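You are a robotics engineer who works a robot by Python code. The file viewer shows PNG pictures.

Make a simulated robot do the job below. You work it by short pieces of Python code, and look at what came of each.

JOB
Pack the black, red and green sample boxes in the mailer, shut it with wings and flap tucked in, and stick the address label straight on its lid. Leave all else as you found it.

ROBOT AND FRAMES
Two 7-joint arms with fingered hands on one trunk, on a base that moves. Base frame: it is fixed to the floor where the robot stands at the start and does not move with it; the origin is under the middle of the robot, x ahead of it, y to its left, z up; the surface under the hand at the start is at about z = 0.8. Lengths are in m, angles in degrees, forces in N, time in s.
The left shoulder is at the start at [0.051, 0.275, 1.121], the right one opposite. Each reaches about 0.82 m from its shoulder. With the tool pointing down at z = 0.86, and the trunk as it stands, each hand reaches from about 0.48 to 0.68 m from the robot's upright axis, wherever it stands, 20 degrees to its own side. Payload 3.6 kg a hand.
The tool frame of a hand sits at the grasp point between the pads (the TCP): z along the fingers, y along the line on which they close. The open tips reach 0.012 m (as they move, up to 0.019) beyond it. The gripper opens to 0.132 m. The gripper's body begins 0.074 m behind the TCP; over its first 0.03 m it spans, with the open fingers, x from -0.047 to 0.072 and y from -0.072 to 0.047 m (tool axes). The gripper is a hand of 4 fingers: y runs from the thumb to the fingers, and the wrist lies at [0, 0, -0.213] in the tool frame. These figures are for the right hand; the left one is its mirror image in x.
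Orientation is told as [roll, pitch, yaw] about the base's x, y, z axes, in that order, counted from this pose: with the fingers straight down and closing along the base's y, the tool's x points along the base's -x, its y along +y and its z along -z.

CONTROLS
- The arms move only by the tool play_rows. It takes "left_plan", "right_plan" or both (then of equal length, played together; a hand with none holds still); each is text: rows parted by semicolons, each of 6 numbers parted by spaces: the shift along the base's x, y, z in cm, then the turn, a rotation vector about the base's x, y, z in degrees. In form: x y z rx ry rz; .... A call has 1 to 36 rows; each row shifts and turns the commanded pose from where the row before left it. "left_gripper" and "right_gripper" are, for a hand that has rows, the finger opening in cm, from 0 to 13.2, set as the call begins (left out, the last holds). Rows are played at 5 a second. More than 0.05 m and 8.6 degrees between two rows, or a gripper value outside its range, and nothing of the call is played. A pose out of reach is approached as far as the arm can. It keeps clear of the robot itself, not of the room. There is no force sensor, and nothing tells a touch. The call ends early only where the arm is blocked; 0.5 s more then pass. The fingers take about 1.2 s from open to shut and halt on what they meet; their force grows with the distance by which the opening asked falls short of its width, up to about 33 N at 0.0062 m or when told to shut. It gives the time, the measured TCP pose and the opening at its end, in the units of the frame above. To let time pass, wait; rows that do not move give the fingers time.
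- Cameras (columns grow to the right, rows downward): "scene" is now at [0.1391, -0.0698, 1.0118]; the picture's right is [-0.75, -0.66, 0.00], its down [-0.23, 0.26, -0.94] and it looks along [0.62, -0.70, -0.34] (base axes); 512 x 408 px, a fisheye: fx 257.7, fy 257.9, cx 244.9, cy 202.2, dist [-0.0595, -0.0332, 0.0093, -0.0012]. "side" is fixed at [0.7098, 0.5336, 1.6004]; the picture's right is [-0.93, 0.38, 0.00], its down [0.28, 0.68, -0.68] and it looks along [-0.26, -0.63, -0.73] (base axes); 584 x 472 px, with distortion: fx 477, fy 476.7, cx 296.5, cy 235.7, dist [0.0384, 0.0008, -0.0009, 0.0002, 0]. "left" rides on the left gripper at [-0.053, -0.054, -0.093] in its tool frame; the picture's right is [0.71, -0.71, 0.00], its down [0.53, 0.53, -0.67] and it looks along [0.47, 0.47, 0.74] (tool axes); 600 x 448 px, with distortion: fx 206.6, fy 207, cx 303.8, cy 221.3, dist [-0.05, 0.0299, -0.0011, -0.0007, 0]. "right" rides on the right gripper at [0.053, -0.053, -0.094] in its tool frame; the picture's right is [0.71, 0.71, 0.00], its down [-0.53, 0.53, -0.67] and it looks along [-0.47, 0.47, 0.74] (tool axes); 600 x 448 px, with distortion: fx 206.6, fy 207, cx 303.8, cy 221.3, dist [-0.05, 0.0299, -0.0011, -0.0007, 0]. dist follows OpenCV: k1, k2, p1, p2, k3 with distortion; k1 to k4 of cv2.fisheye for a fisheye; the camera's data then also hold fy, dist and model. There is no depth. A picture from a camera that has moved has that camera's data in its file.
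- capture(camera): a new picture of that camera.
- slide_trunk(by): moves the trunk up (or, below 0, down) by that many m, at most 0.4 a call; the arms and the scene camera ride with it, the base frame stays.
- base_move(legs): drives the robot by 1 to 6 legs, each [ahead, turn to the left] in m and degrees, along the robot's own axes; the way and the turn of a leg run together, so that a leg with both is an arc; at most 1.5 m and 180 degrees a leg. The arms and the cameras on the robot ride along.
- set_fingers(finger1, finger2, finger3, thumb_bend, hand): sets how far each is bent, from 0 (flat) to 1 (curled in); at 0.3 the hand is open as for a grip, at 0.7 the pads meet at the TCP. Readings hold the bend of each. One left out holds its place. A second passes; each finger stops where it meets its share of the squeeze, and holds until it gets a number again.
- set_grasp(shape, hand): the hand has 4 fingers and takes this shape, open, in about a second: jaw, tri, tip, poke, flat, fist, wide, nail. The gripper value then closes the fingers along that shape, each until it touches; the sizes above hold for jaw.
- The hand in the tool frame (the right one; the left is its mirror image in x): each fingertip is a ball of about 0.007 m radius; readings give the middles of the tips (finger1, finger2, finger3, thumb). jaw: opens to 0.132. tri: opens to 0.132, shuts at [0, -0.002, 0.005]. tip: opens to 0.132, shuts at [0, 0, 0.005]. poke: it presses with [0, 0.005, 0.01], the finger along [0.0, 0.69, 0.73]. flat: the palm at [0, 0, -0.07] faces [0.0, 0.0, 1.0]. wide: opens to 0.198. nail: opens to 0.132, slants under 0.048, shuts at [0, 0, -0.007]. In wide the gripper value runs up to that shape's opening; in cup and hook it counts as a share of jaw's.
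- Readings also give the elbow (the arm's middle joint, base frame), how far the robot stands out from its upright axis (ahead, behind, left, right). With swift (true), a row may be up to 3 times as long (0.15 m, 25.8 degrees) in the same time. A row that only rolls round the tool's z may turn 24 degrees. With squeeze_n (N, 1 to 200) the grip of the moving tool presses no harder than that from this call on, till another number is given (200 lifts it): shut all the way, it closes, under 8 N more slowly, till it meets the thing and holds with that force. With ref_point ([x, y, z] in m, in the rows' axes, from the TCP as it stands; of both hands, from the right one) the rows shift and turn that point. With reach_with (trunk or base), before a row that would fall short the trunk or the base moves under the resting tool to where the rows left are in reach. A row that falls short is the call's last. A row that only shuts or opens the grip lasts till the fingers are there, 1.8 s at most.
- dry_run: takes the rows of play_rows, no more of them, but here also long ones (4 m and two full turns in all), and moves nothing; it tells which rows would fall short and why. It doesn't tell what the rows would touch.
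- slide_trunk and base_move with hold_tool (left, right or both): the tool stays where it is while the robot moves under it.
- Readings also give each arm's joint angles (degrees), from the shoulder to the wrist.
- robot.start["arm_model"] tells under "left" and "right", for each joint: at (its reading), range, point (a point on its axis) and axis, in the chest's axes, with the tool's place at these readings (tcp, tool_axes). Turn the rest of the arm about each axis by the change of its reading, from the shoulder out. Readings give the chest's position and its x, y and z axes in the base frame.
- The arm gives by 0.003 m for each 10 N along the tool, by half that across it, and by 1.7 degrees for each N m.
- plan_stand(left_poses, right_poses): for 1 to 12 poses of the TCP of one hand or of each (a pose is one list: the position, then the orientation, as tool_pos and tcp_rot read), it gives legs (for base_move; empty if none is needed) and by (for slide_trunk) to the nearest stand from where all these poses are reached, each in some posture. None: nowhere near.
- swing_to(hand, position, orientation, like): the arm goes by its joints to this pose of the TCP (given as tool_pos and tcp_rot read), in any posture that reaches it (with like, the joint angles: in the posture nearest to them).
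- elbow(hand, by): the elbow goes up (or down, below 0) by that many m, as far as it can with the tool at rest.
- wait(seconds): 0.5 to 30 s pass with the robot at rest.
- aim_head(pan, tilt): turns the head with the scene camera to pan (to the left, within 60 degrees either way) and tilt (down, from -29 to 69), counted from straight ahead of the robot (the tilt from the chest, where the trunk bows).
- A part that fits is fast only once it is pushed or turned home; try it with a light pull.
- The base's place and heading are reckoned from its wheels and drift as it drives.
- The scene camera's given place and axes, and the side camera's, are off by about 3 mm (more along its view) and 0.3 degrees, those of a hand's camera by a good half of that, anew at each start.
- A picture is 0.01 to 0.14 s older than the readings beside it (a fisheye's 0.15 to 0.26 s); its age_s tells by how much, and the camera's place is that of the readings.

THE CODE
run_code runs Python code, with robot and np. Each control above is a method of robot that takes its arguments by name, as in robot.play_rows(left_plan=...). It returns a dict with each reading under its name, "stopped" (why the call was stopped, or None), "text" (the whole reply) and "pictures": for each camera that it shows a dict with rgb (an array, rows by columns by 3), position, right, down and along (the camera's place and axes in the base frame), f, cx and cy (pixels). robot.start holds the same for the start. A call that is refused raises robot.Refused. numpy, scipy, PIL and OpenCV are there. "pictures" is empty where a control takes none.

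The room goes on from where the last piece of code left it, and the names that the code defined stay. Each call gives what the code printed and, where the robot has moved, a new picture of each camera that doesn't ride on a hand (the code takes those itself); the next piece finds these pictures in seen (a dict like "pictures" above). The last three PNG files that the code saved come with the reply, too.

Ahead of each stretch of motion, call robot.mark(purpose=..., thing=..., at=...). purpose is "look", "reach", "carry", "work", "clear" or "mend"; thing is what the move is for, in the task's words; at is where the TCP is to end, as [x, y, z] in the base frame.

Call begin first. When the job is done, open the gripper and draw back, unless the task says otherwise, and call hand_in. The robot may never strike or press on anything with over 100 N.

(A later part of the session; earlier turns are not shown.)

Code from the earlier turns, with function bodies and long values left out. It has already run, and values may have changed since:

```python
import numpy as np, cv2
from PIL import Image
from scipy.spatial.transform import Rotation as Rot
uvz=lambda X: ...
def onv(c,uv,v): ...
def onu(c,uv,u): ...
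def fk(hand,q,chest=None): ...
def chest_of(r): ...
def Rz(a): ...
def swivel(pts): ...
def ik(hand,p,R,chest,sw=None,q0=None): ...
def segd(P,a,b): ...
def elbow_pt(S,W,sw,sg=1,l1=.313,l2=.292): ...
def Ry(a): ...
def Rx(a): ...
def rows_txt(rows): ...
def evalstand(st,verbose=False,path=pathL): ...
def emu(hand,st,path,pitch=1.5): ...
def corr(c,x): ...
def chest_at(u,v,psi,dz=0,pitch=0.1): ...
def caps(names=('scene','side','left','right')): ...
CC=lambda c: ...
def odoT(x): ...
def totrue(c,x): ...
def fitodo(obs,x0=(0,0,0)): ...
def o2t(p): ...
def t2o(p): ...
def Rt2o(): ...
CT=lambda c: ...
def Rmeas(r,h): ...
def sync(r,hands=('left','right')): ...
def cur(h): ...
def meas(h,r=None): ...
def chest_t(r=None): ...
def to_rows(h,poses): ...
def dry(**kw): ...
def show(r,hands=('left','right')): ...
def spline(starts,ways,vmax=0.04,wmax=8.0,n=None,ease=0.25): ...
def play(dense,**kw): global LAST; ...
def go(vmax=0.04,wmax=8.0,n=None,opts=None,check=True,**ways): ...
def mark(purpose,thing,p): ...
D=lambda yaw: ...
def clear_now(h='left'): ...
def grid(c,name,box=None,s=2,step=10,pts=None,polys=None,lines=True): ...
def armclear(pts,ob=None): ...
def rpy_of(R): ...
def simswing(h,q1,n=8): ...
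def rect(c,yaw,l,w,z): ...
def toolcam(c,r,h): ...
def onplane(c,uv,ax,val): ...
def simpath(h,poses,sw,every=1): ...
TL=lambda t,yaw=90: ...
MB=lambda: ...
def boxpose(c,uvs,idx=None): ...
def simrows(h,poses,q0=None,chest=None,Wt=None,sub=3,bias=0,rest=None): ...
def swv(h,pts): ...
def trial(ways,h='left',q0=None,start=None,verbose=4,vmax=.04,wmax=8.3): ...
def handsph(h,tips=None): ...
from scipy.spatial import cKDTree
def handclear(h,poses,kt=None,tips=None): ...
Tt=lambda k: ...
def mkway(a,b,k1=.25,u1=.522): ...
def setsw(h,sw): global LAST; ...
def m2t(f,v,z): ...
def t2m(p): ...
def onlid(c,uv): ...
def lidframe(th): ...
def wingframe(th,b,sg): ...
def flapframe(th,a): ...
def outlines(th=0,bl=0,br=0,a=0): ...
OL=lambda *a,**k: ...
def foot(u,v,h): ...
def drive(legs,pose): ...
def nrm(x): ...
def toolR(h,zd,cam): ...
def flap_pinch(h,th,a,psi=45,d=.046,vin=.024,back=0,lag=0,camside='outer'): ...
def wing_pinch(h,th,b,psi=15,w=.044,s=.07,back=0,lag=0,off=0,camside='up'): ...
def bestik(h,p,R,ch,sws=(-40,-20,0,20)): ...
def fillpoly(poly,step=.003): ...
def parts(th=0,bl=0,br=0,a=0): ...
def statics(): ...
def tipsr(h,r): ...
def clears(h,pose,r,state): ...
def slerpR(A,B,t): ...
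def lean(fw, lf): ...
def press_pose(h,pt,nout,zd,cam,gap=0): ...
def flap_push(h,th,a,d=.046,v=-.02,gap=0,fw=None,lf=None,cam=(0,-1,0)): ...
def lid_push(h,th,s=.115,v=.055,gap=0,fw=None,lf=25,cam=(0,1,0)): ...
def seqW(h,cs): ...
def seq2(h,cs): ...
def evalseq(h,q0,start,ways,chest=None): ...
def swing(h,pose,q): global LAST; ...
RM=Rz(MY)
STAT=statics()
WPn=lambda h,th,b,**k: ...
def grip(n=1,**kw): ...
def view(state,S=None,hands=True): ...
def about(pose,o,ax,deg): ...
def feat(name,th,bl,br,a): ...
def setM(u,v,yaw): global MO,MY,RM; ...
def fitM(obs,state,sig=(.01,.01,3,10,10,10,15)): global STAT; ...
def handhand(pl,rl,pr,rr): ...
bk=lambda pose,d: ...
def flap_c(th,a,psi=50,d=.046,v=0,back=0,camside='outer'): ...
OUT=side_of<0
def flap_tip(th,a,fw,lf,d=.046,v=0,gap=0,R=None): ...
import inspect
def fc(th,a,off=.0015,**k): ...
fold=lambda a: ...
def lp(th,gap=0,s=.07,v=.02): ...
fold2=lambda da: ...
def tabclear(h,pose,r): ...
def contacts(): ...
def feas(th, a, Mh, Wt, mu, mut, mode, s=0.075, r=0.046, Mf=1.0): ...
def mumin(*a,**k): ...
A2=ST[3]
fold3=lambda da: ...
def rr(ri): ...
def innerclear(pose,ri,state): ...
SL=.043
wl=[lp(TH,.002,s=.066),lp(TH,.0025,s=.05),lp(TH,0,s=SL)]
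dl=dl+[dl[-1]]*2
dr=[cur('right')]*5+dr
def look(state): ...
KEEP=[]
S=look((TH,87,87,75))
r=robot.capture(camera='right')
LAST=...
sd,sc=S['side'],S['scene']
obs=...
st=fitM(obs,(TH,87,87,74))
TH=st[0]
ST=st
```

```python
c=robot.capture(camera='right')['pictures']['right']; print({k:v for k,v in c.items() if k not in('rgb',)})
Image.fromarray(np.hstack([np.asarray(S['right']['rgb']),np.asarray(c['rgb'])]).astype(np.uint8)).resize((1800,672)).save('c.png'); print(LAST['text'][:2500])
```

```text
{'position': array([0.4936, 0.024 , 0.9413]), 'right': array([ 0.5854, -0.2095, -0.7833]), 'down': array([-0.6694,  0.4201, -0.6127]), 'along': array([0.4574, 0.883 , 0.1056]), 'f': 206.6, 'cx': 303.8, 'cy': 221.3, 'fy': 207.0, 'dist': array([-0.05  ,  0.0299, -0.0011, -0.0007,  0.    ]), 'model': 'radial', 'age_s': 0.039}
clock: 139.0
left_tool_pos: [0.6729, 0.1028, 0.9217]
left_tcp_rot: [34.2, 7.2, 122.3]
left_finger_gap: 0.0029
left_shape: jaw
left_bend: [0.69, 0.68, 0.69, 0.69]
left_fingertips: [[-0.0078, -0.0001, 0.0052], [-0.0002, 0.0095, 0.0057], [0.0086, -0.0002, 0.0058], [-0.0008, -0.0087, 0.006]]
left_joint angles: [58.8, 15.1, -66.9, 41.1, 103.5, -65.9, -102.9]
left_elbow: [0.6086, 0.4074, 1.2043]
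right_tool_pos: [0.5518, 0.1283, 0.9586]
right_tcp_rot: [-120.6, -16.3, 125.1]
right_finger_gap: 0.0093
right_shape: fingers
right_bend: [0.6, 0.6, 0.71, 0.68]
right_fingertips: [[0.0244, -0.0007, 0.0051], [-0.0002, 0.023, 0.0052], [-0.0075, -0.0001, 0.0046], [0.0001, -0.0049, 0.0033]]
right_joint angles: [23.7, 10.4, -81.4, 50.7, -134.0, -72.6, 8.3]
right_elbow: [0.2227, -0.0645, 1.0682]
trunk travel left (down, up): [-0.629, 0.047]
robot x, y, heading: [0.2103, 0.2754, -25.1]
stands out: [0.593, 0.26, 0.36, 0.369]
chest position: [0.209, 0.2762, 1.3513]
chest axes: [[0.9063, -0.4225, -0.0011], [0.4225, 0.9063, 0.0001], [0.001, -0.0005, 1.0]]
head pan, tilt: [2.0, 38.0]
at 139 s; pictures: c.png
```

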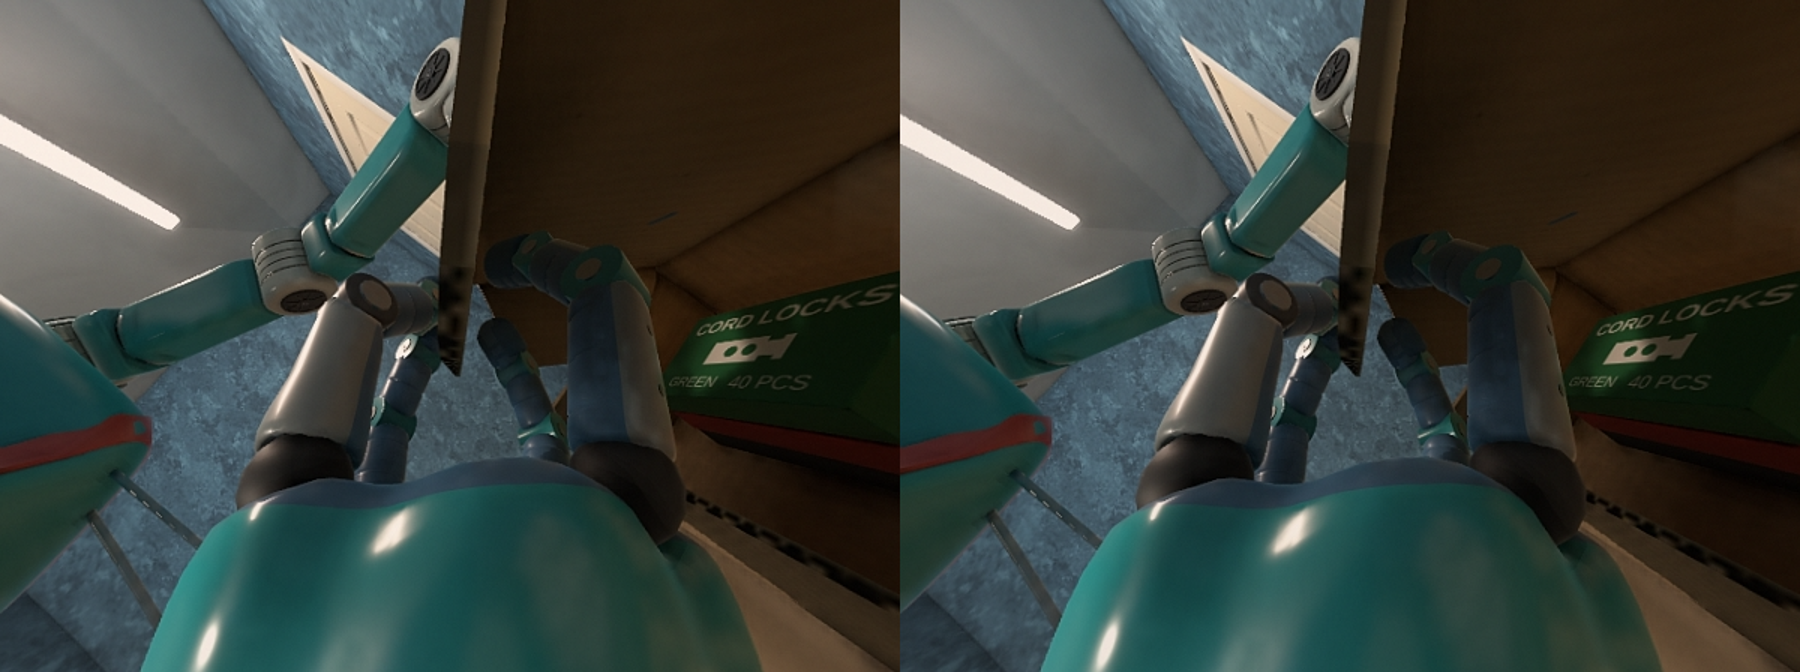

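```python
def rollplan(keys,start=None,rho=.0055,nsub=10,st0=None):
    """keys: list of (th,a,R). returns dense list of (th,a,pose,dcontact)"""
    p,R=start or meas('right'); st0=st0 or ST; th,a=st0[0],st0[3]; T=np.array(LAST['right_fingertips'])[OUT]
    def FR(th,a): o,v,d,n=flapframe(th,a); return o,np.c_[v,d,n]
    o,F=FR(th,a); pl=F.T@(p-o); Rl=F.T@R; out=[]
    prev=(th,a,R); rho0=-((T@Rl.T+pl)[:,2].max())-.0015; cnt=0
    for key in keys:
        for f in np.linspace(0,1,nsub+1)[1:]:
            th=prev[0]+(key[0]-prev[0])*f; a=prev[1]+(key[1]-prev[1])*f; R=slerpR(prev[2],key[2],f); o,F=FR(th,a); Rn=F.T@R
            C=T@Rl.T+pl; w=np.exp((C[:,2]-C[:,2].max())/.0007); w/=w.sum(); c=w@C; t=w@T
            om=Rot.from_matrix(Rn@Rl.T).as_rotvec(); hand=np.linalg.det(F)
            c2=c+rho*hand*np.cross(om,[0,0,-1.]); pl=c2-Rn@t; Rl=Rn; cnt+=1; rr_=rho0+(rho-rho0)*min(1,cnt/nsub)
            pl[2]-=(T@Rl.T+pl)[:,2].max()+.0015+rr_
            out.append((th,a,(o+F@pl,R),c2[:2]))
        prev=key
    return out
print(np.linalg.det(np.c_[flapframe(45,75)[1:]]))
Rp=cur('right')[1]
def keysfor(fw,lf):
    Rf=toolR('right',lean(fw,lf),-RM[:,1])
    return [(TH,77,slerpR(Rp,Rf,.2)),(TH,82,slerpR(Rp,Rf,.45)),(TH+1,90,slerpR(Rp,Rf,.7)),(50,100,slerpR(Rp,Rf,.92)),(56,106,Rf),(61,108,Rf),(66,106,Rf)]
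for fw,lf in ((55,-12),(45,-12),(50,-30)):
    K=keysfor(fw,lf); PLN=rollplan(K,nsub=4); print(fw,lf)
    for x in PLN[1::2]: print('  th %.1f a %.1f'%x[:2],(x[3]*1000).round(),innerclear(x[2],.055,(x[0],87,87,x[1])))
    trial([x[2] for x in PLN],h='right',verbose=3)
```

```text
-1.0
55 -12
  th 44.8 a 75.5 [-0. 44.] {'f1': [20, 30], 'f2': [27, 18], 'out': [12, 79], 'body': [13, 32]}
  th 44.8 a 77.0 [-1. 45.] {'f1': [17, 30], 'f2': [24, 22], 'out': [14, 82], 'body': [18, 45]}
  th 44.8 a 79.5 [-1. 46.] {'f1': [15, 28], 'f2': [21, 25], 'out': [16, 84], 'body': [27, 59]}
  th 44.8 a 82.0 [-2. 47.] {'f1': [14, 30], 'f2': [19, 25], 'out': [18, 85], 'body': [36, 72]}
  th 45.3 a 86.0 [-2. 48.] {'f1': [12, 27], 'f2': [17, 24], 'out': [19, 84], 'body': [47, 82]}
  th 45.8 a 90.0 [-2. 49.] {'f1': [12, 21], 'f2': [17, 24], 'out': [19, 81], 'body': [57, 91]}
  th 47.9 a 95.0 [-2. 51.] {'f1': [13, 11], 'f2': [18, 20], 'out': [18, 73], 'body': [66, 95]}
  th 50.0 a 100.0 [-0. 52.] {'f1': [16, 6], 'f2': [21, 17], 'out': [16, 64], 'body': [74, 96]}
  th 53.0 a 103.0 [ 2. 52.] {'f1': [19, 3], 'f2': [23, 14], 'out': [14, 55], 'body': [75, 93]}
  th 56.0 a 106.0 [ 3. 53.] {'f1': [22, 5], 'f2': [25, 13], 'out': [12, 46], 'body': [73, 89]}
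  th 58.5 a 107.0 [ 4. 53.] {'f1': [23, 6], 'f2': [26, 13], 'out': [11, 39], 'body': [70, 84]}
  th 61.0 a 108.0 [ 4. 53.] {'f1': [25, 6], 'f2': [28, 14], 'out': [10, 33], 'body': [67, 79]}
  th 63.5 a 107.0 [ 4. 53.] {'f1': [25, 8], 'f2': [28, 15], 'out': [10, 27], 'body': [66, 76]}
  th 66.0 a 106.0 [ 4. 54.] {'f1': [26, 9], 'f2': [29, 17], 'out': [9, 21], 'body': [64, 74]}
rows 13 min clear 0.238 at 0, max err 0.000, joint margin 20 end [ -6.  -3. -50.  90. -48. -46. -77.] -100
    [0.473 0.322 0.958] [  23.   11.  -81.   53. -133.  -71.    8.] -33 c0.238
    [0.47  0.322 0.955] [  12.   16.  -72.   76. -118.  -50.   -8.] -55 c0.303
    [0.469 0.322 0.948] [ -3.   9. -56.  91. -90. -31. -42.] -86 c0.359
    [0.469 0.323 0.93 ] [ -7.   1. -52.  97. -52. -43. -78.] -97 c0.390
    [0.465 0.323 0.882] [ -6.  -3. -50.  90. -48. -46. -77.] -100 c0.381
45 -12
  th 44.8 a 75.5 [-0. 44.] {'f1': [19, 30], 'f2': [27, 19], 'out': [12, 79], 'body': [14, 34]}
  th 44.8 a 77.0 [-1. 45.] {'f1': [16, 31], 'f2': [24, 24], 'out': [14, 83], 'body': [19, 47]}
  th 44.8 a 79.5 [-1. 46.] {'f1': [14, 30], 'f2': [21, 26], 'out': [17, 85], 'body': [28, 63]}
  th 44.8 a 82.0 [-2. 47.] {'f1': [12, 32], 'f2': [19, 27], 'out': [18, 87], 'body': [37, 77]}
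  th 45.3 a 86.0 [-2. 48.] {'f1': [11, 27], 'f2': [18, 28], 'out': [19, 85], 'body': [48, 88]}
  th 45.8 a 90.0 [-2. 50.] {'f1': [11, 20], 'f2': [18, 29], 'out': [18, 81], 'body': [58, 97]}
  th 47.9 a 95.0 [-2. 51.] {'f1': [14, 12], 'f2': [21, 27], 'out': [16, 73], 'body': [66, 99]}
  th 50.0 a 100.0 [-0. 53.] {'f1': [18, 10], 'f2': [24, 25], 'out': [13, 65], 'body': [70, 100]}
  th 53.0 a 103.0 [ 2. 53.] {'f1': [22, 9], 'f2': [26, 22], 'out': [11, 55], 'body': [70, 95]}
  th 56.0 a 106.0 [ 3. 54.] {'f1': [25, 11], 'f2': [29, 20], 'out': [8, 46], 'body': [63, 90]}
  th 58.5 a 107.0 [ 4. 54.] {'f1': [26, 12], 'f2': [30, 20], 'out': [7, 39], 'body': [60, 84]}
  th 61.0 a 108.0 [ 4. 54.] {'f1': [28, 12], 'f2': [31, 20], 'out': [6, 32], 'body': [57, 79]}
  th 63.5 a 107.0 [ 4. 54.] {'f1': [28, 13], 'f2': [32, 22], 'out': [5, 26], 'body': [55, 75]}
  th 66.0 a 106.0 [ 4. 54.] {'f1': [29, 15], 'f2': [32, 23], 'out': [5, 20], 'body': [54, 71]}
rows 14 min clear 0.238 at 0, max err 0.000, joint margin 22 end [ -0.  -1. -51.  94. -30. -57. -84.] -91
    [0.473 0.322 0.958] [  23.   11.  -81.   53. -133.  -71.    8.] -33 c0.238
    [0.47  0.322 0.955] [  13.   17.  -72.   77. -117.  -48.   -8.] -54 c0.301
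    [0.468 0.322 0.95 ] [ -4.  10. -55.  94. -84. -27. -48.] -85 c0.355
    [0.468 0.322 0.936] [ -2.   6. -55. 101. -41. -47. -81.] -88 c0.384
    [0.467 0.322 0.891] [  0.  -1. -51.  95. -29. -59. -85.] -91 c0.374
50 -30
  th 44.8 a 75.5 [-0. 44.] {'f1': [20, 30], 'f2': [26, 18], 'out': [12, 79], 'body': [13, 32]}
  th 44.8 a 77.0 [-1. 45.] {'f1': [17, 30], 'f2': [23, 24], 'out': [14, 82], 'body': [16, 43]}
  th 44.8 a 79.5 [-1. 46.] {'f1': [15, 28], 'f2': [20, 27], 'out': [15, 85], 'body': [22, 56]}
  th 44.8 a 82.0 [-1. 47.] {'f1': [15, 29], 'f2': [18, 29], 'out': [16, 86], 'body': [28, 69]}
  th 45.3 a 86.0 [-2. 48.] {'f1': [13, 25], 'f2': [17, 30], 'out': [16, 83], 'body': [36, 75]}
  th 45.8 a 90.0 [-2. 50.] {'f1': [13, 19], 'f2': [19, 32], 'out': [16, 80], 'body': [43, 80]}
  th 47.9 a 95.0 [-2. 51.] {'f1': [14, 8], 'f2': [22, 30], 'out': [14, 71], 'body': [49, 80]}
  th 50.0 a 100.0 [-2. 53.] {'f1': [18, 1], 'f2': [26, 29], 'out': [11, 62], 'body': [52, 78]}
  th 53.0 a 103.0 [-2. 53.] {'f1': [20, 0], 'f2': [29, 26], 'out': [8, 53], 'body': [52, 72]}
  th 56.0 a 106.0 [-1. 54.] {'f1': [23, 2], 'f2': [31, 24], 'out': [6, 43], 'body': [51, 66]}
  th 58.5 a 107.0 [-0. 54.] {'f1': [24, 2], 'f2': [32, 23], 'out': [5, 37], 'body': [49, 61]}
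  th 61.0 a 108.0 [-0. 54.] {'f1': [25, 2], 'f2': [33, 23], 'out': [3, 30], 'body': [48, 55]}
  th 63.5 a 107.0 [ 0. 54.] {'f1': [25, 4], 'f2': [34, 24], 'out': [3, 24], 'body': [47, 52]}
  th 66.0 a 106.0 [ 0. 55.] {'f1': [26, 5], 'f2': [34, 26], 'out': [2, 17], 'body': [46, 48]}
rows 13 min clear 0.237 at 0, max err 0.000, joint margin 31 end [  8.  13. -60.  96. -23. -46. -71.] -70
    [0.473 0.322 0.958] [  23.   11.  -81.   53. -133.  -71.    8.] -33 c0.237
    [0.47  0.322 0.955] [  14.   18.  -74.   78. -117.  -47.   -4.] -50 c0.294
    [0.468 0.322 0.948] [ -1.  14. -56.  95. -81. -23. -43.] -78 c0.340
    [0.468 0.322 0.931] [  6.  15. -61. 103. -31. -44. -72.] -70 c0.359
    [0.465 0.322 0.882] [  8.  13. -60.  96. -23. -46. -71.] -70 c0.344
at 139 s; pictures: none, as the robot has not moved
```

```python
src=inspect.getsource(rollplan).replace('rho*hand*np.cross','rho*np.cross'); exec(src)
for fw,lf in ((55,-15),(45,-20),(50,-30)):
    K=keysfor(fw,lf); PLN=rollplan(K,nsub=4); print(fw,lf)
    for x in PLN[1::2]: print('  th %.1f a %.1f'%x[:2],(x[3]*1000).round(),innerclear(x[2],.055,(x[0],87,87,x[1])),innerclear(x[2],.066,(x[0],87,87,x[1]))['f1'])
    trial([x[2] for x in PLN],h='right',verbose=0)
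```

```text
55 -15
  th 44.8 a 75.5 [-0. 42.] {'f1': [19, 30], 'f2': [27, 18], 'out': [11, 79], 'body': [12, 32]} [19, 30]
  th 44.8 a 77.0 [-0. 41.] {'f1': [15, 32], 'f2': [24, 23], 'out': [14, 83], 'body': [16, 43]} [15, 32]
  th 44.8 a 79.5 [-0. 40.] {'f1': [11, 31], 'f2': [20, 27], 'out': [16, 86], 'body': [22, 56]} [11, 31]
  th 44.8 a 82.0 [-0. 39.] {'f1': [9, 33], 'f2': [15, 30], 'out': [18, 89], 'body': [31, 69]} [9, 33]
  th 45.3 a 86.0 [ 0. 38.] {'f1': [5, 34], 'f2': [10, 29], 'out': [19, 89], 'body': [41, 80]} [6, 30]
  th 45.8 a 90.0 [ 1. 36.] {'f1': [1, 32], 'f2': [5, 30], 'out': [19, 90], 'body': [52, 90]} [4, 26]
  th 47.9 a 95.0 [ 1. 35.] {'f1': [-2, 25], 'f2': [3, 28], 'out': [18, 85], 'body': [63, 96]} [4, 17]
  th 50.0 a 100.0 [ 3. 33.] {'f1': [-2, 19], 'f2': [6, 26], 'out': [15, 81], 'body': [71, 101]} [5, 11]
  th 53.0 a 103.0 [ 5. 32.] {'f1': [0, 12], 'f2': [10, 22], 'out': [13, 74], 'body': [72, 99]} [6, 6]
  th 56.0 a 106.0 [ 6. 31.] {'f1': [5, 7], 'f2': [15, 18], 'out': [12, 67], 'body': [72, 98]} [11, 4]
  th 58.5 a 107.0 [ 7. 30.] {'f1': [7, 3], 'f2': [17, 15], 'out': [10, 61], 'body': [70, 95]} [13, 3]
  th 61.0 a 108.0 [ 8. 30.] {'f1': [10, 1], 'f2': [20, 13], 'out': [9, 55], 'body': [69, 91]} [15, 4]
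  th 63.5 a 107.0 [ 8. 30.] {'f1': [11, 3], 'f2': [21, 13], 'out': [9, 49], 'body': [68, 88]} [15, 6]
  th 66.0 a 106.0 [ 8. 30.] {'f1': [12, 4], 'f2': [22, 14], 'out': [8, 44], 'body': [67, 85]} [16, 8]
rows 13 min clear 0.238 at 0, max err 0.000, joint margin 22 end [ -4.  -1. -51.  94. -42. -50. -80.] -96
45 -20
  th 44.8 a 75.5 [-0. 42.] {'f1': [19, 31], 'f2': [26, 19], 'out': [12, 80], 'body': [12, 33]} [19, 31]
  th 44.8 a 77.0 [-0. 41.] {'f1': [14, 32], 'f2': [23, 24], 'out': [14, 84], 'body': [15, 45]} [14, 33]
  th 44.8 a 79.5 [-0. 40.] {'f1': [10, 32], 'f2': [18, 29], 'out': [16, 88], 'body': [21, 59]} [10, 32]
  th 44.8 a 82.0 [-0. 38.] {'f1': [7, 35], 'f2': [13, 32], 'out': [17, 91], 'body': [29, 73]} [7, 34]
  th 45.3 a 86.0 [ 0. 37.] {'f1': [3, 35], 'f2': [7, 33], 'out': [18, 92], 'body': [39, 84]} [5, 30]
  th 45.8 a 90.0 [ 0. 36.] {'f1': [-1, 32], 'f2': [5, 36], 'out': [17, 91], 'body': [49, 95]} [3, 24]
  th 47.9 a 95.0 [ 1. 34.] {'f1': [-3, 24], 'f2': [8, 36], 'out': [15, 86], 'body': [57, 99]} [3, 16]
  th 50.0 a 100.0 [ 2. 32.] {'f1': [-2, 20], 'f2': [15, 37], 'out': [11, 82], 'body': [61, 102]} [6, 13]
  th 53.0 a 103.0 [ 3. 31.] {'f1': [2, 15], 'f2': [20, 33], 'out': [9, 75], 'body': [60, 99]} [8, 10]
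  th 56.0 a 106.0 [ 5. 30.] {'f1': [8, 11], 'f2': [25, 30], 'out': [6, 68], 'body': [57, 96]} [13, 8]
  th 58.5 a 107.0 [ 6. 29.] {'f1': [11, 7], 'f2': [27, 27], 'out': [5, 62], 'body': [56, 92]} [16, 7]
  th 61.0 a 108.0 [ 6. 29.] {'f1': [13, 5], 'f2': [29, 24], 'out': [4, 56], 'body': [54, 87]} [18, 8]
  th 63.5 a 107.0 [ 6. 29.] {'f1': [14, 6], 'f2': [30, 23], 'out': [3, 50], 'body': [53, 83]} [19, 10]
  th 66.0 a 106.0 [ 7. 28.] {'f1': [15, 8], 'f2': [31, 23], 'out': [3, 44], 'body': [53, 79]} [20, 12]
rows 14 min clear 0.237 at 0, max err 0.000, joint margin 29 end [  6.   6. -55. 100. -20. -60. -81.] -78
50 -30
  th 44.8 a 75.5 [-0. 42.] {'f1': [19, 30], 'f2': [26, 18], 'out': [12, 80], 'body': [12, 31]} [19, 30]
  th 44.8 a 77.0 [-0. 41.] {'f1': [15, 32], 'f2': [23, 24], 'out': [14, 83], 'body': [14, 42]} [15, 32]
  th 44.8 a 79.5 [-0. 40.] {'f1': [11, 31], 'f2': [18, 29], 'out': [15, 87], 'body': [19, 55]} [11, 31]
  th 44.8 a 82.0 [-0. 39.] {'f1': [7, 32], 'f2': [12, 32], 'out': [16, 90], 'body': [25, 67]} [7, 32]
  th 45.3 a 86.0 [-0. 37.] {'f1': [5, 33], 'f2': [7, 33], 'out': [16, 90], 'body': [33, 77]} [5, 30]
  th 45.8 a 90.0 [-0. 36.] {'f1': [2, 31], 'f2': [5, 36], 'out': [16, 90], 'body': [40, 85]} [3, 25]
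  th 47.9 a 95.0 [ 0. 34.] {'f1': [0, 23], 'f2': [8, 36], 'out': [14, 85], 'body': [48, 87]} [3, 16]
  th 50.0 a 100.0 [ 1. 33.] {'f1': [-1, 17], 'f2': [15, 36], 'out': [11, 80], 'body': [52, 90]} [4, 9]
  th 53.0 a 103.0 [ 1. 32.] {'f1': [-1, 10], 'f2': [20, 33], 'out': [8, 73], 'body': [52, 86]} [7, 3]
  th 56.0 a 106.0 [ 2. 31.] {'f1': [3, 4], 'f2': [26, 30], 'out': [6, 66], 'body': [50, 83]} [9, 0]
  th 58.5 a 107.0 [ 2. 30.] {'f1': [5, 0], 'f2': [28, 27], 'out': [5, 60], 'body': [49, 78]} [11, -1]
  th 61.0 a 108.0 [ 3. 30.] {'f1': [7, -2], 'f2': [30, 24], 'out': [3, 54], 'body': [47, 73]} [13, 0]
  th 63.5 a 107.0 [ 3. 30.] {'f1': [8, 0], 'f2': [30, 23], 'out': [3, 48], 'body': [46, 69]} [13, 3]
  th 66.0 a 106.0 [ 3. 29.] {'f1': [9, 1], 'f2': [31, 23], 'out': [2, 43], 'body': [46, 65]} [14, 4]
rows 13 min clear 0.237 at 0, max err 0.000, joint margin 31 end [  9.  13. -60. 100. -20. -51. -73.] -69
at 139 s; pictures: none, as the robot has not moved
```

```python
def innerclear(pose,ri,state,kts=None):
    r_=np.array([ri[0],ri[1],.0075,.0075]); Sx=handsph('right',tipsr('right',r_)); X=Sx[:,:3]@pose[1].T+pose[0]; out={}
    kts=kts or {**{k:cKDTree(v) for k,v in parts(*state).items()},**STAT}
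    for nm,idx in (('f1',range(0,10)),('f2',range(10,20)),('out',[i for i in range(20,40) if i not in (29,39,27,37)]),('body',range(40,len(Sx)))):
        idx=list(idx); out[nm]=[int(round(1000*((kts[k].query(X[idx])[0]-Sx[idx,3]).min()-.0015))) for k in ('flap','walls')]
    return out
for fw,lf,aend in ((52,-15,80),(52,-15,88),(45,-15,84),(55,-25,84)):
    Rf=toolR('right',lean(fw,lf),-RM[:,1])
    K=[(TH,75,slerpR(Rp,Rf,.3)),(TH,74+(aend-74)*.5,slerpR(Rp,Rf,.65)),(TH,aend,Rf)]
    PLN=rollplan(K,nsub=4); print(fw,lf,aend,'d end',(PLN[-1][3]*1000).round())
    for ri in (.055,.068,.08,.095):
        C=[innerclear(x[2],(ri,ri),(x[0],87,87,x[1])) for x in PLN]
        print('   r',ri,'f1 flap',[c['f1'][0] for c in C],'wall',min(c['f1'][1] for c in C),' f2 flap',min(c['f2'][0] for c in C),'wall',[c['f2'][1] for c in C[:6]])
    x=PLN[-1]; print('   closing',[ (ri,innerclear(x[2],(ri,ri),(x[0],87,87,x[1]))) for ri in (.04,.025,.0075)])
```

```text
52 -15 80 d end [ 2. 35.]
   r 0.055 f1 flap [21, 18, 15, 13, 11, 10, 8, 6, 4, 2, 2, 0] wall 30  f2 flap 0 wall [17, 22, 26, 29, 32, 34]
   r 0.068 f1 flap [21, 17, 15, 13, 10, 10, 8, 7, 6, 6, 6, 7] wall 30  f2 flap 9 wall [14, 18, 19, 21, 23, 25]
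   r 0.08 f1 flap [21, 18, 15, 14, 11, 10, 9, 9, 9, 11, 11, 14] wall 23  f2 flap 19 wall [7, 8, 9, 11, 15, 20]
   r 0.095 f1 flap [22, 19, 17, 15, 13, 12, 12, 12, 13, 16, 19, 22] wall 15  f2 flap 34 wall [-8, -2, 4, 10, 18, 24]
   closing [(0.04, {'f1': [-7, 51], 'f2': [-8, 57], 'out': [19, 102], 'body': [69, 127]}), (0.025, {'f1': [-6, 61], 'f2': [-7, 64], 'out': [19, 102], 'body': [69, 127]}), (0.0075, {'f1': [-7, 72], 'f2': [-5, 73], 'out': [19, 102], 'body': [69, 127]})]
52 -15 88 d end [ 2. 34.]
   r 0.055 f1 flap [21, 18, 15, 13, 10, 9, 7, 4, 2, 1, -1, 1] wall 30  f2 flap 1 wall [17, 22, 26, 29, 32, 33]
   r 0.068 f1 flap [21, 17, 15, 13, 10, 9, 7, 6, 6, 5, 6, 7] wall 27  f2 flap 10 wall [14, 18, 19, 21, 22, 24]
   r 0.08 f1 flap [21, 18, 15, 14, 11, 10, 8, 9, 9, 10, 12, 14] wall 21  f2 flap 20 wall [7, 8, 9, 11, 15, 19]
   r 0.095 f1 flap [22, 19, 17, 15, 13, 11, 11, 11, 13, 16, 20, 24] wall 13  f2 flap 36 wall [-8, -2, 4, 10, 17, 23]
   closing [(0.04, {'f1': [-5, 47], 'f2': [-4, 53], 'out': [18, 99], 'body': [72, 123]}), (0.025, {'f1': [-9, 57], 'f2': [-4, 60], 'out': [18, 99], 'body': [72, 123]}), (0.0075, {'f1': [-6, 69], 'f2': [-4, 69], 'out': [18, 99], 'body': [72, 123]})]
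45 -15 84 d end [ 2. 34.]
   r 0.055 f1 flap [20, 17, 14, 12, 9, 8, 6, 3, 1, 1, -1, 0] wall 31  f2 flap 2 wall [17, 23, 27, 30, 33, 35]
   r 0.068 f1 flap [20, 17, 14, 12, 9, 8, 6, 5, 5, 4, 5, 7] wall 29  f2 flap 11 wall [15, 18, 20, 21, 23, 27]
   r 0.08 f1 flap [21, 17, 14, 13, 10, 9, 7, 8, 8, 9, 11, 14] wall 22  f2 flap 22 wall [7, 8, 9, 13, 18, 23]
   r 0.095 f1 flap [21, 19, 16, 14, 12, 10, 10, 10, 13, 16, 19, 24] wall 14  f2 flap 38 wall [-7, 0, 7, 14, 22, 29]
   closing [(0.04, {'f1': [-6, 51], 'f2': [-2, 59], 'out': [17, 101], 'body': [70, 131]}), (0.025, {'f1': [-9, 60], 'f2': [-2, 65], 'out': [17, 101], 'body': [70, 131]}), (0.0075, {'f1': [-5, 71], 'f2': [-3, 72], 'out': [17, 101], 'body': [70, 131]})]
55 -25 84 d end [ 1. 35.]
   r 0.055 f1 flap [21, 18, 15, 14, 11, 9, 9, 7, 4, 2, 1, 0] wall 30  f2 flap 1 wall [17, 22, 26, 29, 32, 34]
   r 0.068 f1 flap [21, 18, 15, 14, 11, 9, 8, 7, 6, 6, 5, 7] wall 26  f2 flap 10 wall [14, 18, 20, 21, 23, 25]
   r 0.08 f1 flap [21, 18, 16, 14, 12, 10, 9, 8, 9, 9, 10, 12] wall 19  f2 flap 21 wall [7, 8, 9, 12, 16, 20]
   r 0.095 f1 flap [22, 20, 17, 15, 14, 12, 11, 11, 11, 13, 16, 20] wall 11  f2 flap 38 wall [-8, -2, 5, 11, 18, 25]
   closing [(0.04, {'f1': [-8, 47], 'f2': [-5, 56], 'out': [17, 99], 'body': [60, 117]}), (0.025, {'f1': [-6, 58], 'f2': [-4, 62], 'out': [17, 99], 'body': [60, 117]}), (0.0075, {'f1': [-7, 69], 'f2': [-4, 71], 'out': [17, 99], 'body': [60, 117]})]
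at 139 s; pictures: none, as the robot has not moved
```

```python
LAST=r=robot.set_fingers(finger1=0.24,finger2=0.34,hand='right'); show(r,['right']); print(np.array(r['right_fingertips']))
S=look((TH,87,87,74)); contacts()
```

```text
t 140.3 stopped None base [0.2103, 0.2754, -25.1] chest [0.209, 0.2762, 1.3513]
right uvz [0.4729 0.3222 0.9586] err [-1.1  0.6  1.6] z-axis [0.61 0.62 0.49] y-axis [ 0.1   0.56 -0.83] gap 0.0394 bend [0.41, 0.42, 0.71, 0.68] 
   q [23.7, 10.4, -81.4, 50.7, -134.0, -72.7, 8.3] elbow [0.2274 0.0303 1.0682]
[[ 0.054  -0.0002  0.0078]
 [ 0.      0.0524  0.008 ]
 [-0.0075 -0.0001  0.0046]
 [ 0.0001 -0.0049  0.0033]]
left tips (v,s,n) [[21.1, 46.0, -7.5], [10.3, 49.7, -12.1], [11.1, 37.9, -17.8], [21.8, 35.6, -11.4]]
right tips (v,d,n) [[-24.4, 10.3, 30.2], [34.0, 57.6, 36.4], [6.6, 47.4, -8.0], [-1.0, 42.5, -6.7]]
at 140 s; pictures: scene, side, c.png, b.png, a.png
```

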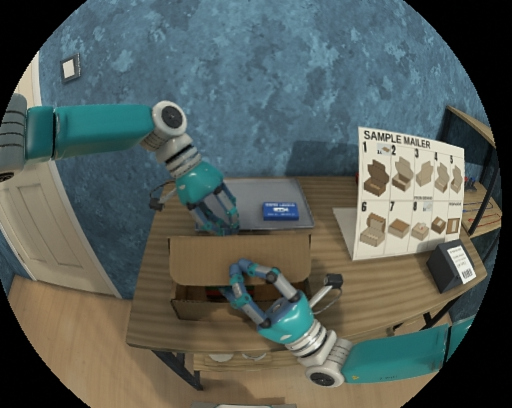

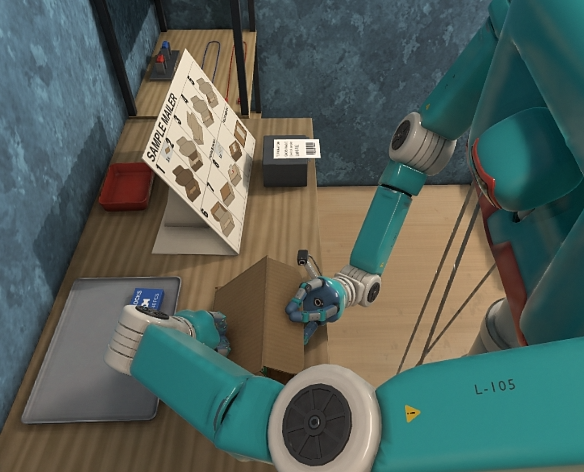

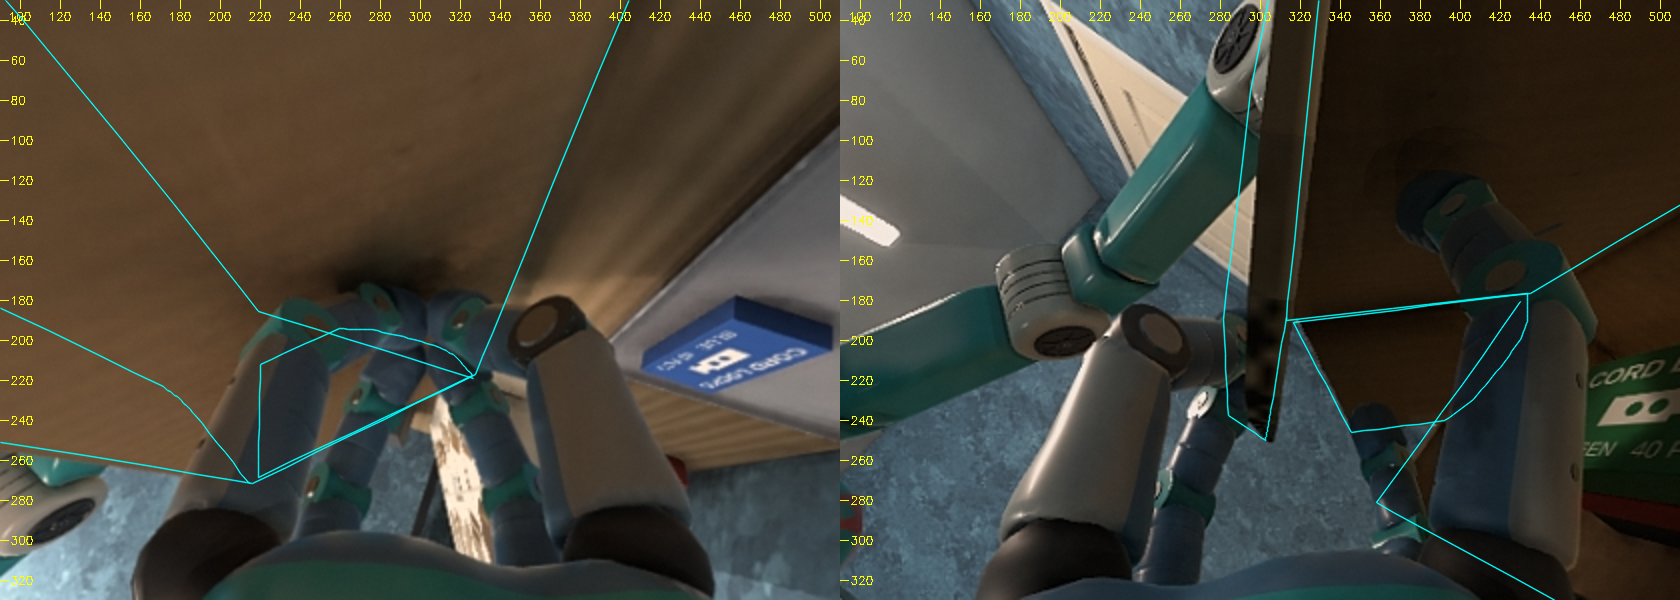

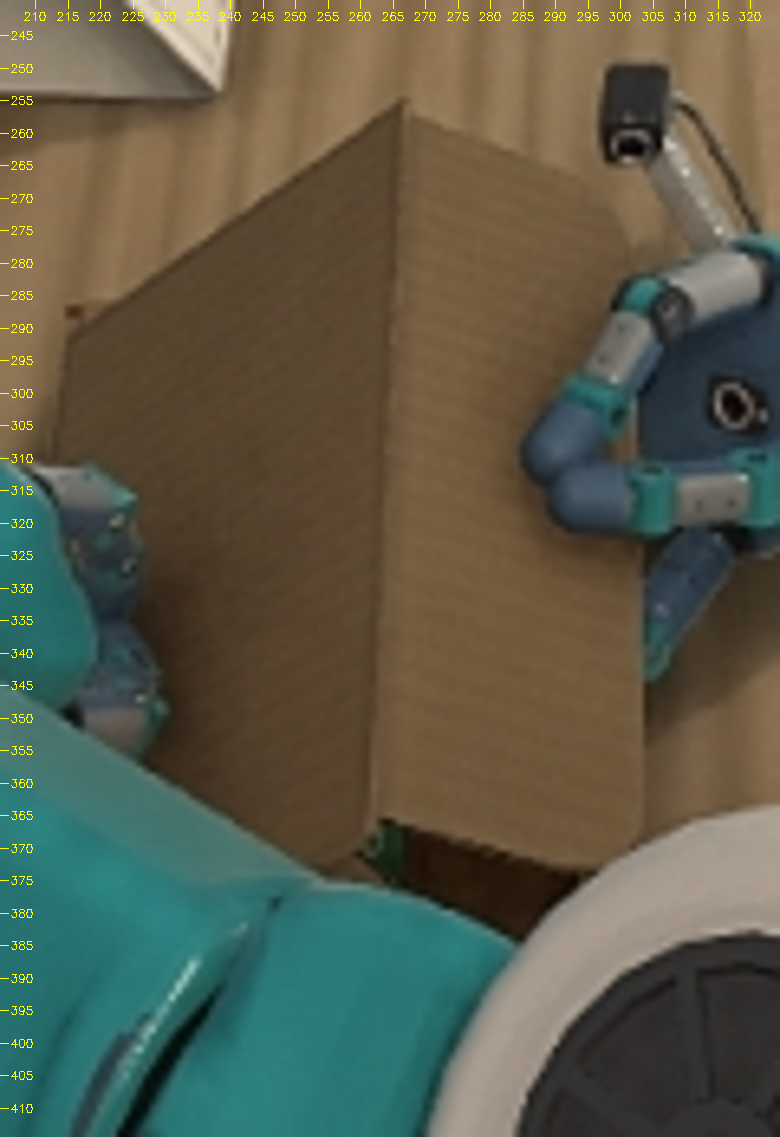

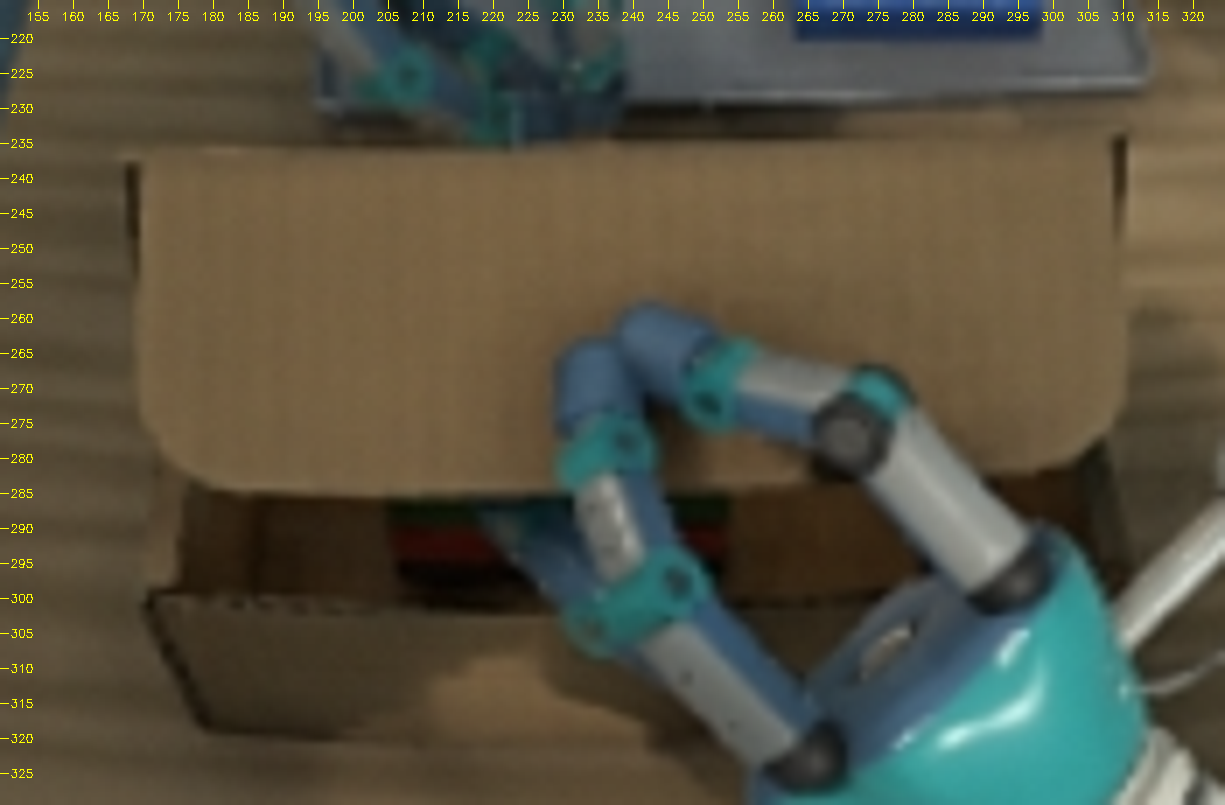

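```python
Rf=toolR('right',lean(52,-18),-RM[:,1]); Rp=cur('right')[1]
def startpose(h):   # measured position, commanded orientation
    return meas(h)[0],cur(h)[1]
K=[(TH,75.5,slerpR(Rp,Rf,.25)),(TH,78,slerpR(Rp,Rf,.5))]
PLN=rollplan(K,start=startpose('right'),nsub=4,rho=.0055)
for x in PLN[1::2]: print('  th %.1f a %.1f'%x[:2],x[2][0].round(4),(x[3]*1000).round(),innerclear(x[2],(.08,.066),(x[0],87,87,x[1])))
print(cur('right')[0])
mark('work','flap',PLN[-1][2][0])
r=go(right=[x[2] for x in PLN],wmax=5.5); show(r); print(np.array(r['right_fingertips']))
S=look((TH,87,87,78))
```

```text
th 44.8 a 74.7 [0.4729 0.3225 0.959 ] [-0. 42.] {'f1': [19, 31], 'f2': [34, 17], 'out': [12, 81], 'body': [13, 36]}
  th 44.8 a 75.5 [0.4731 0.3229 0.9595] [-0. 41.] {'f1': [14, 33], 'f2': [30, 21], 'out': [15, 86], 'body': [17, 50]}
  th 44.8 a 76.8 [0.4736 0.3233 0.9598] [-0. 40.] {'f1': [11, 33], 'f2': [26, 23], 'out': [16, 90], 'body': [24, 65]}
  th 44.8 a 78.0 [0.4742 0.3237 0.9602] [-0. 39.] {'f1': [10, 31], 'f2': [22, 27], 'out': [18, 94], 'body': [32, 78]}
[0.474  0.3216 0.957 ]
t 142.7 stopped None base [0.2103, 0.2754, -25.1] chest [0.2086, 0.2751, 1.3523]
left uvz [0.5963 0.3389 0.9212] err [-0.9 -0.6 -0.1] z-axis [-0.27 -0.51 -0.82] y-axis [-0.57 -0.61  0.56] gap 0.0026 bend [0.69, 0.68, 0.69, 0.69] 
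   q [58.8, 15.1, -66.9, 41.0, 103.5, -65.9, -103.0] elbow [0.4346 0.6016 1.2068]
right uvz [0.473  0.3252 0.9629] err [-1.2  1.5  2.7] z-axis [ 0.92  0.4  -0.03] y-axis [-0.28  0.59 -0.76] gap 0.0644 bend [0.23, 0.34, 0.71, 0.68] 
   q [-0.2, 12.3, -57.9, 91.6, -96.6, -29.1, -33.5] elbow [0.1041 0.02   1.044 ]
[[ 0.0789 -0.0002  0.0028]
 [ 0.      0.0657  0.0064]
 [-0.0075 -0.0001  0.0046]
 [-0.0001 -0.004   0.002 ]]
at 143 s; pictures: scene, side, c.png, b.png, a.png
```

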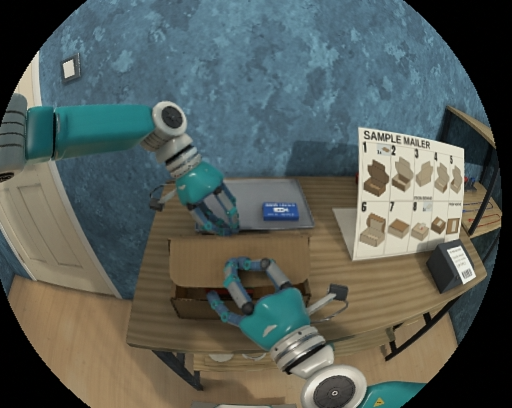

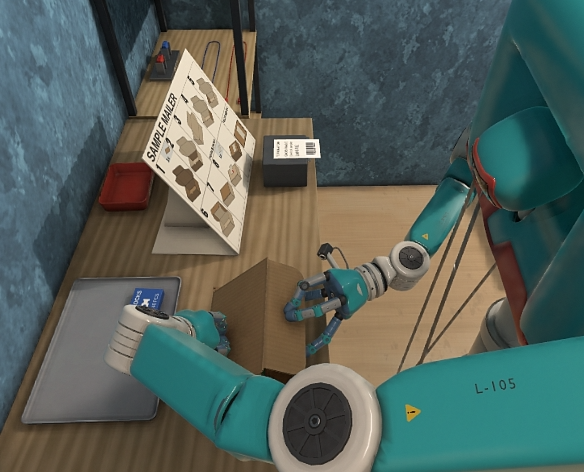

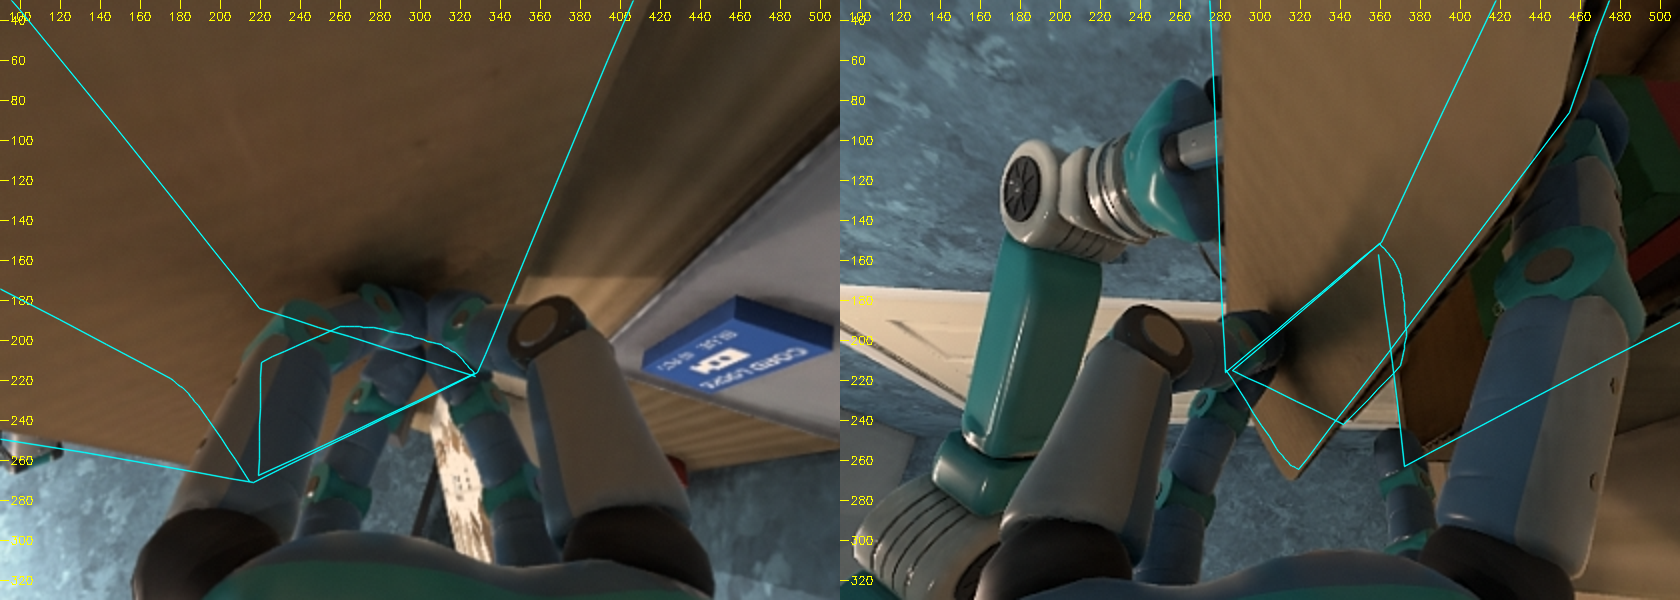

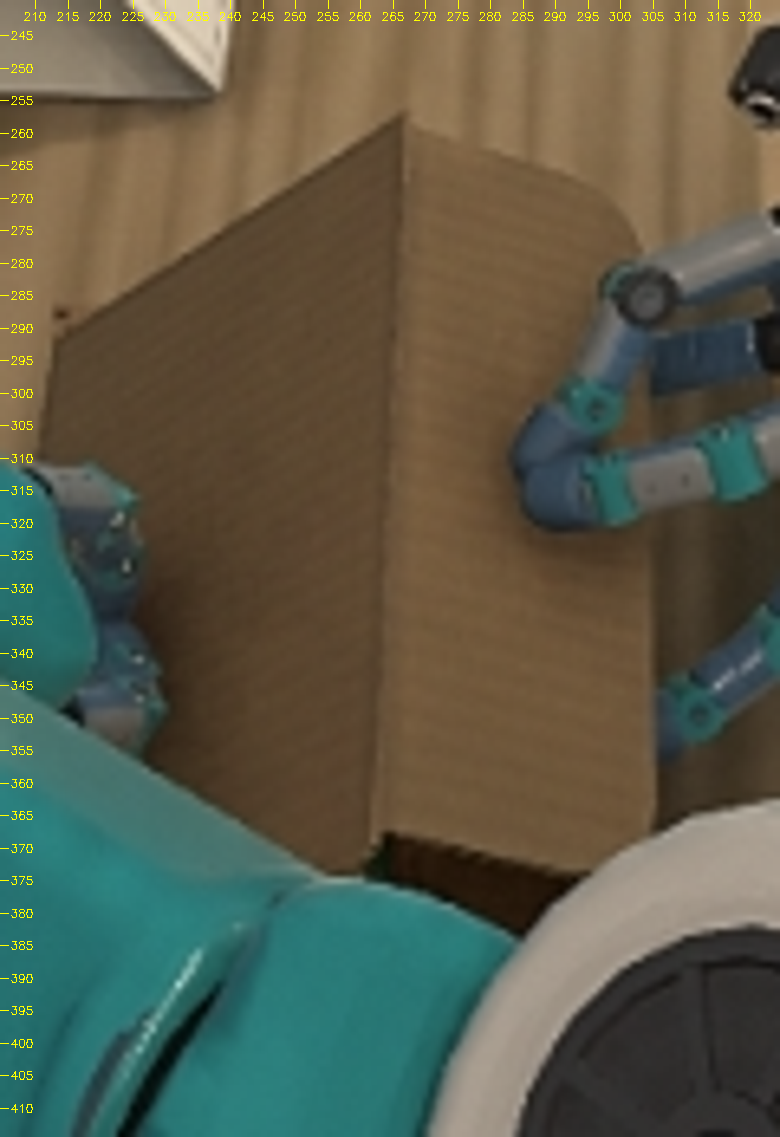

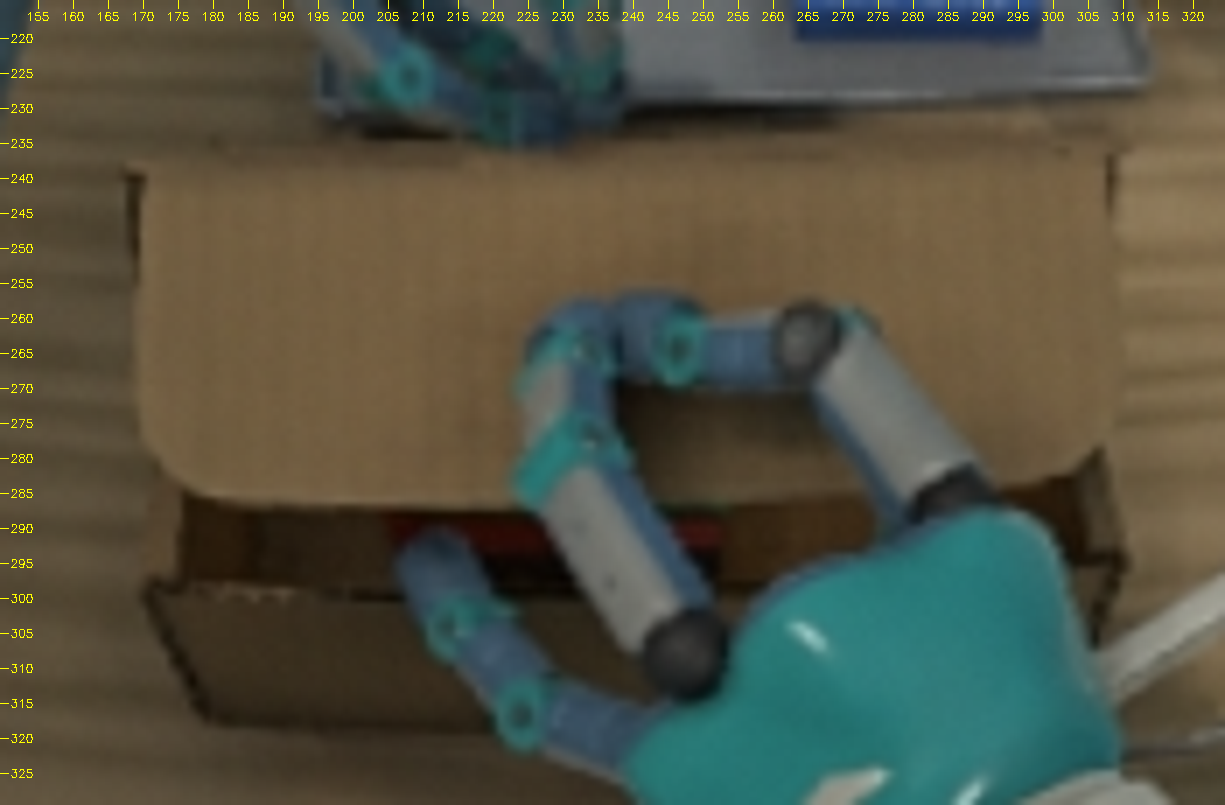

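```python
sd,sc=S['side'],S['scene']
obs=[(sd,'cornerR',(267,257)),(sd,'cornerL',(262,371.3)),(sd,'crease',(265.5,295)),(sd,'crease',(263.5,340)),(sd,'flapedge',(303.8,279)),(sd,'flapedge',(305.5,360)),
(sd,'BRt',(212.8,287)),
(sc,'cornerL',(166.8,238.5)),(sc,'cornerR',(310,235.7)),(sc,'flapedge',(190,287)),(sc,'flapedge',(265,286)),(sc,'FLt',(170,298.7)),(sc,'FLb',(179,317.8)),(sc,'FRt',(310.8,294.5))]
st=fitM(obs,(TH+2,87,87,70)); TH=st[0]; ST=st; contacts()
```

```text
pose [ 0.6189  0.3202 -1.2195] th,bl,br,a [47.5 87.  87.  67.5] res [ 0.2  0.6  0.4 -0.2  0.1  0.2 -0.5 -0.2  0.8 -0.1  0.5  1.2 -0.   0.2 -0.9 -1.2 -0.4 -0.2 -0.   0.3  0.  -0.2]
left tips (v,s,n) [[20.3, 47.7, -7.0], [9.5, 51.2, -11.8], [10.3, 39.2, -16.9], [21.0, 37.1, -10.5]]
right tips (v,d,n) [[-51.6, 40.4, 50.5], [43.1, 75.8, 32.0], [9.0, 38.7, -11.0], [0.5, 38.6, -8.9]]
at 143 s; pictures: none, as the robot has not moved
```

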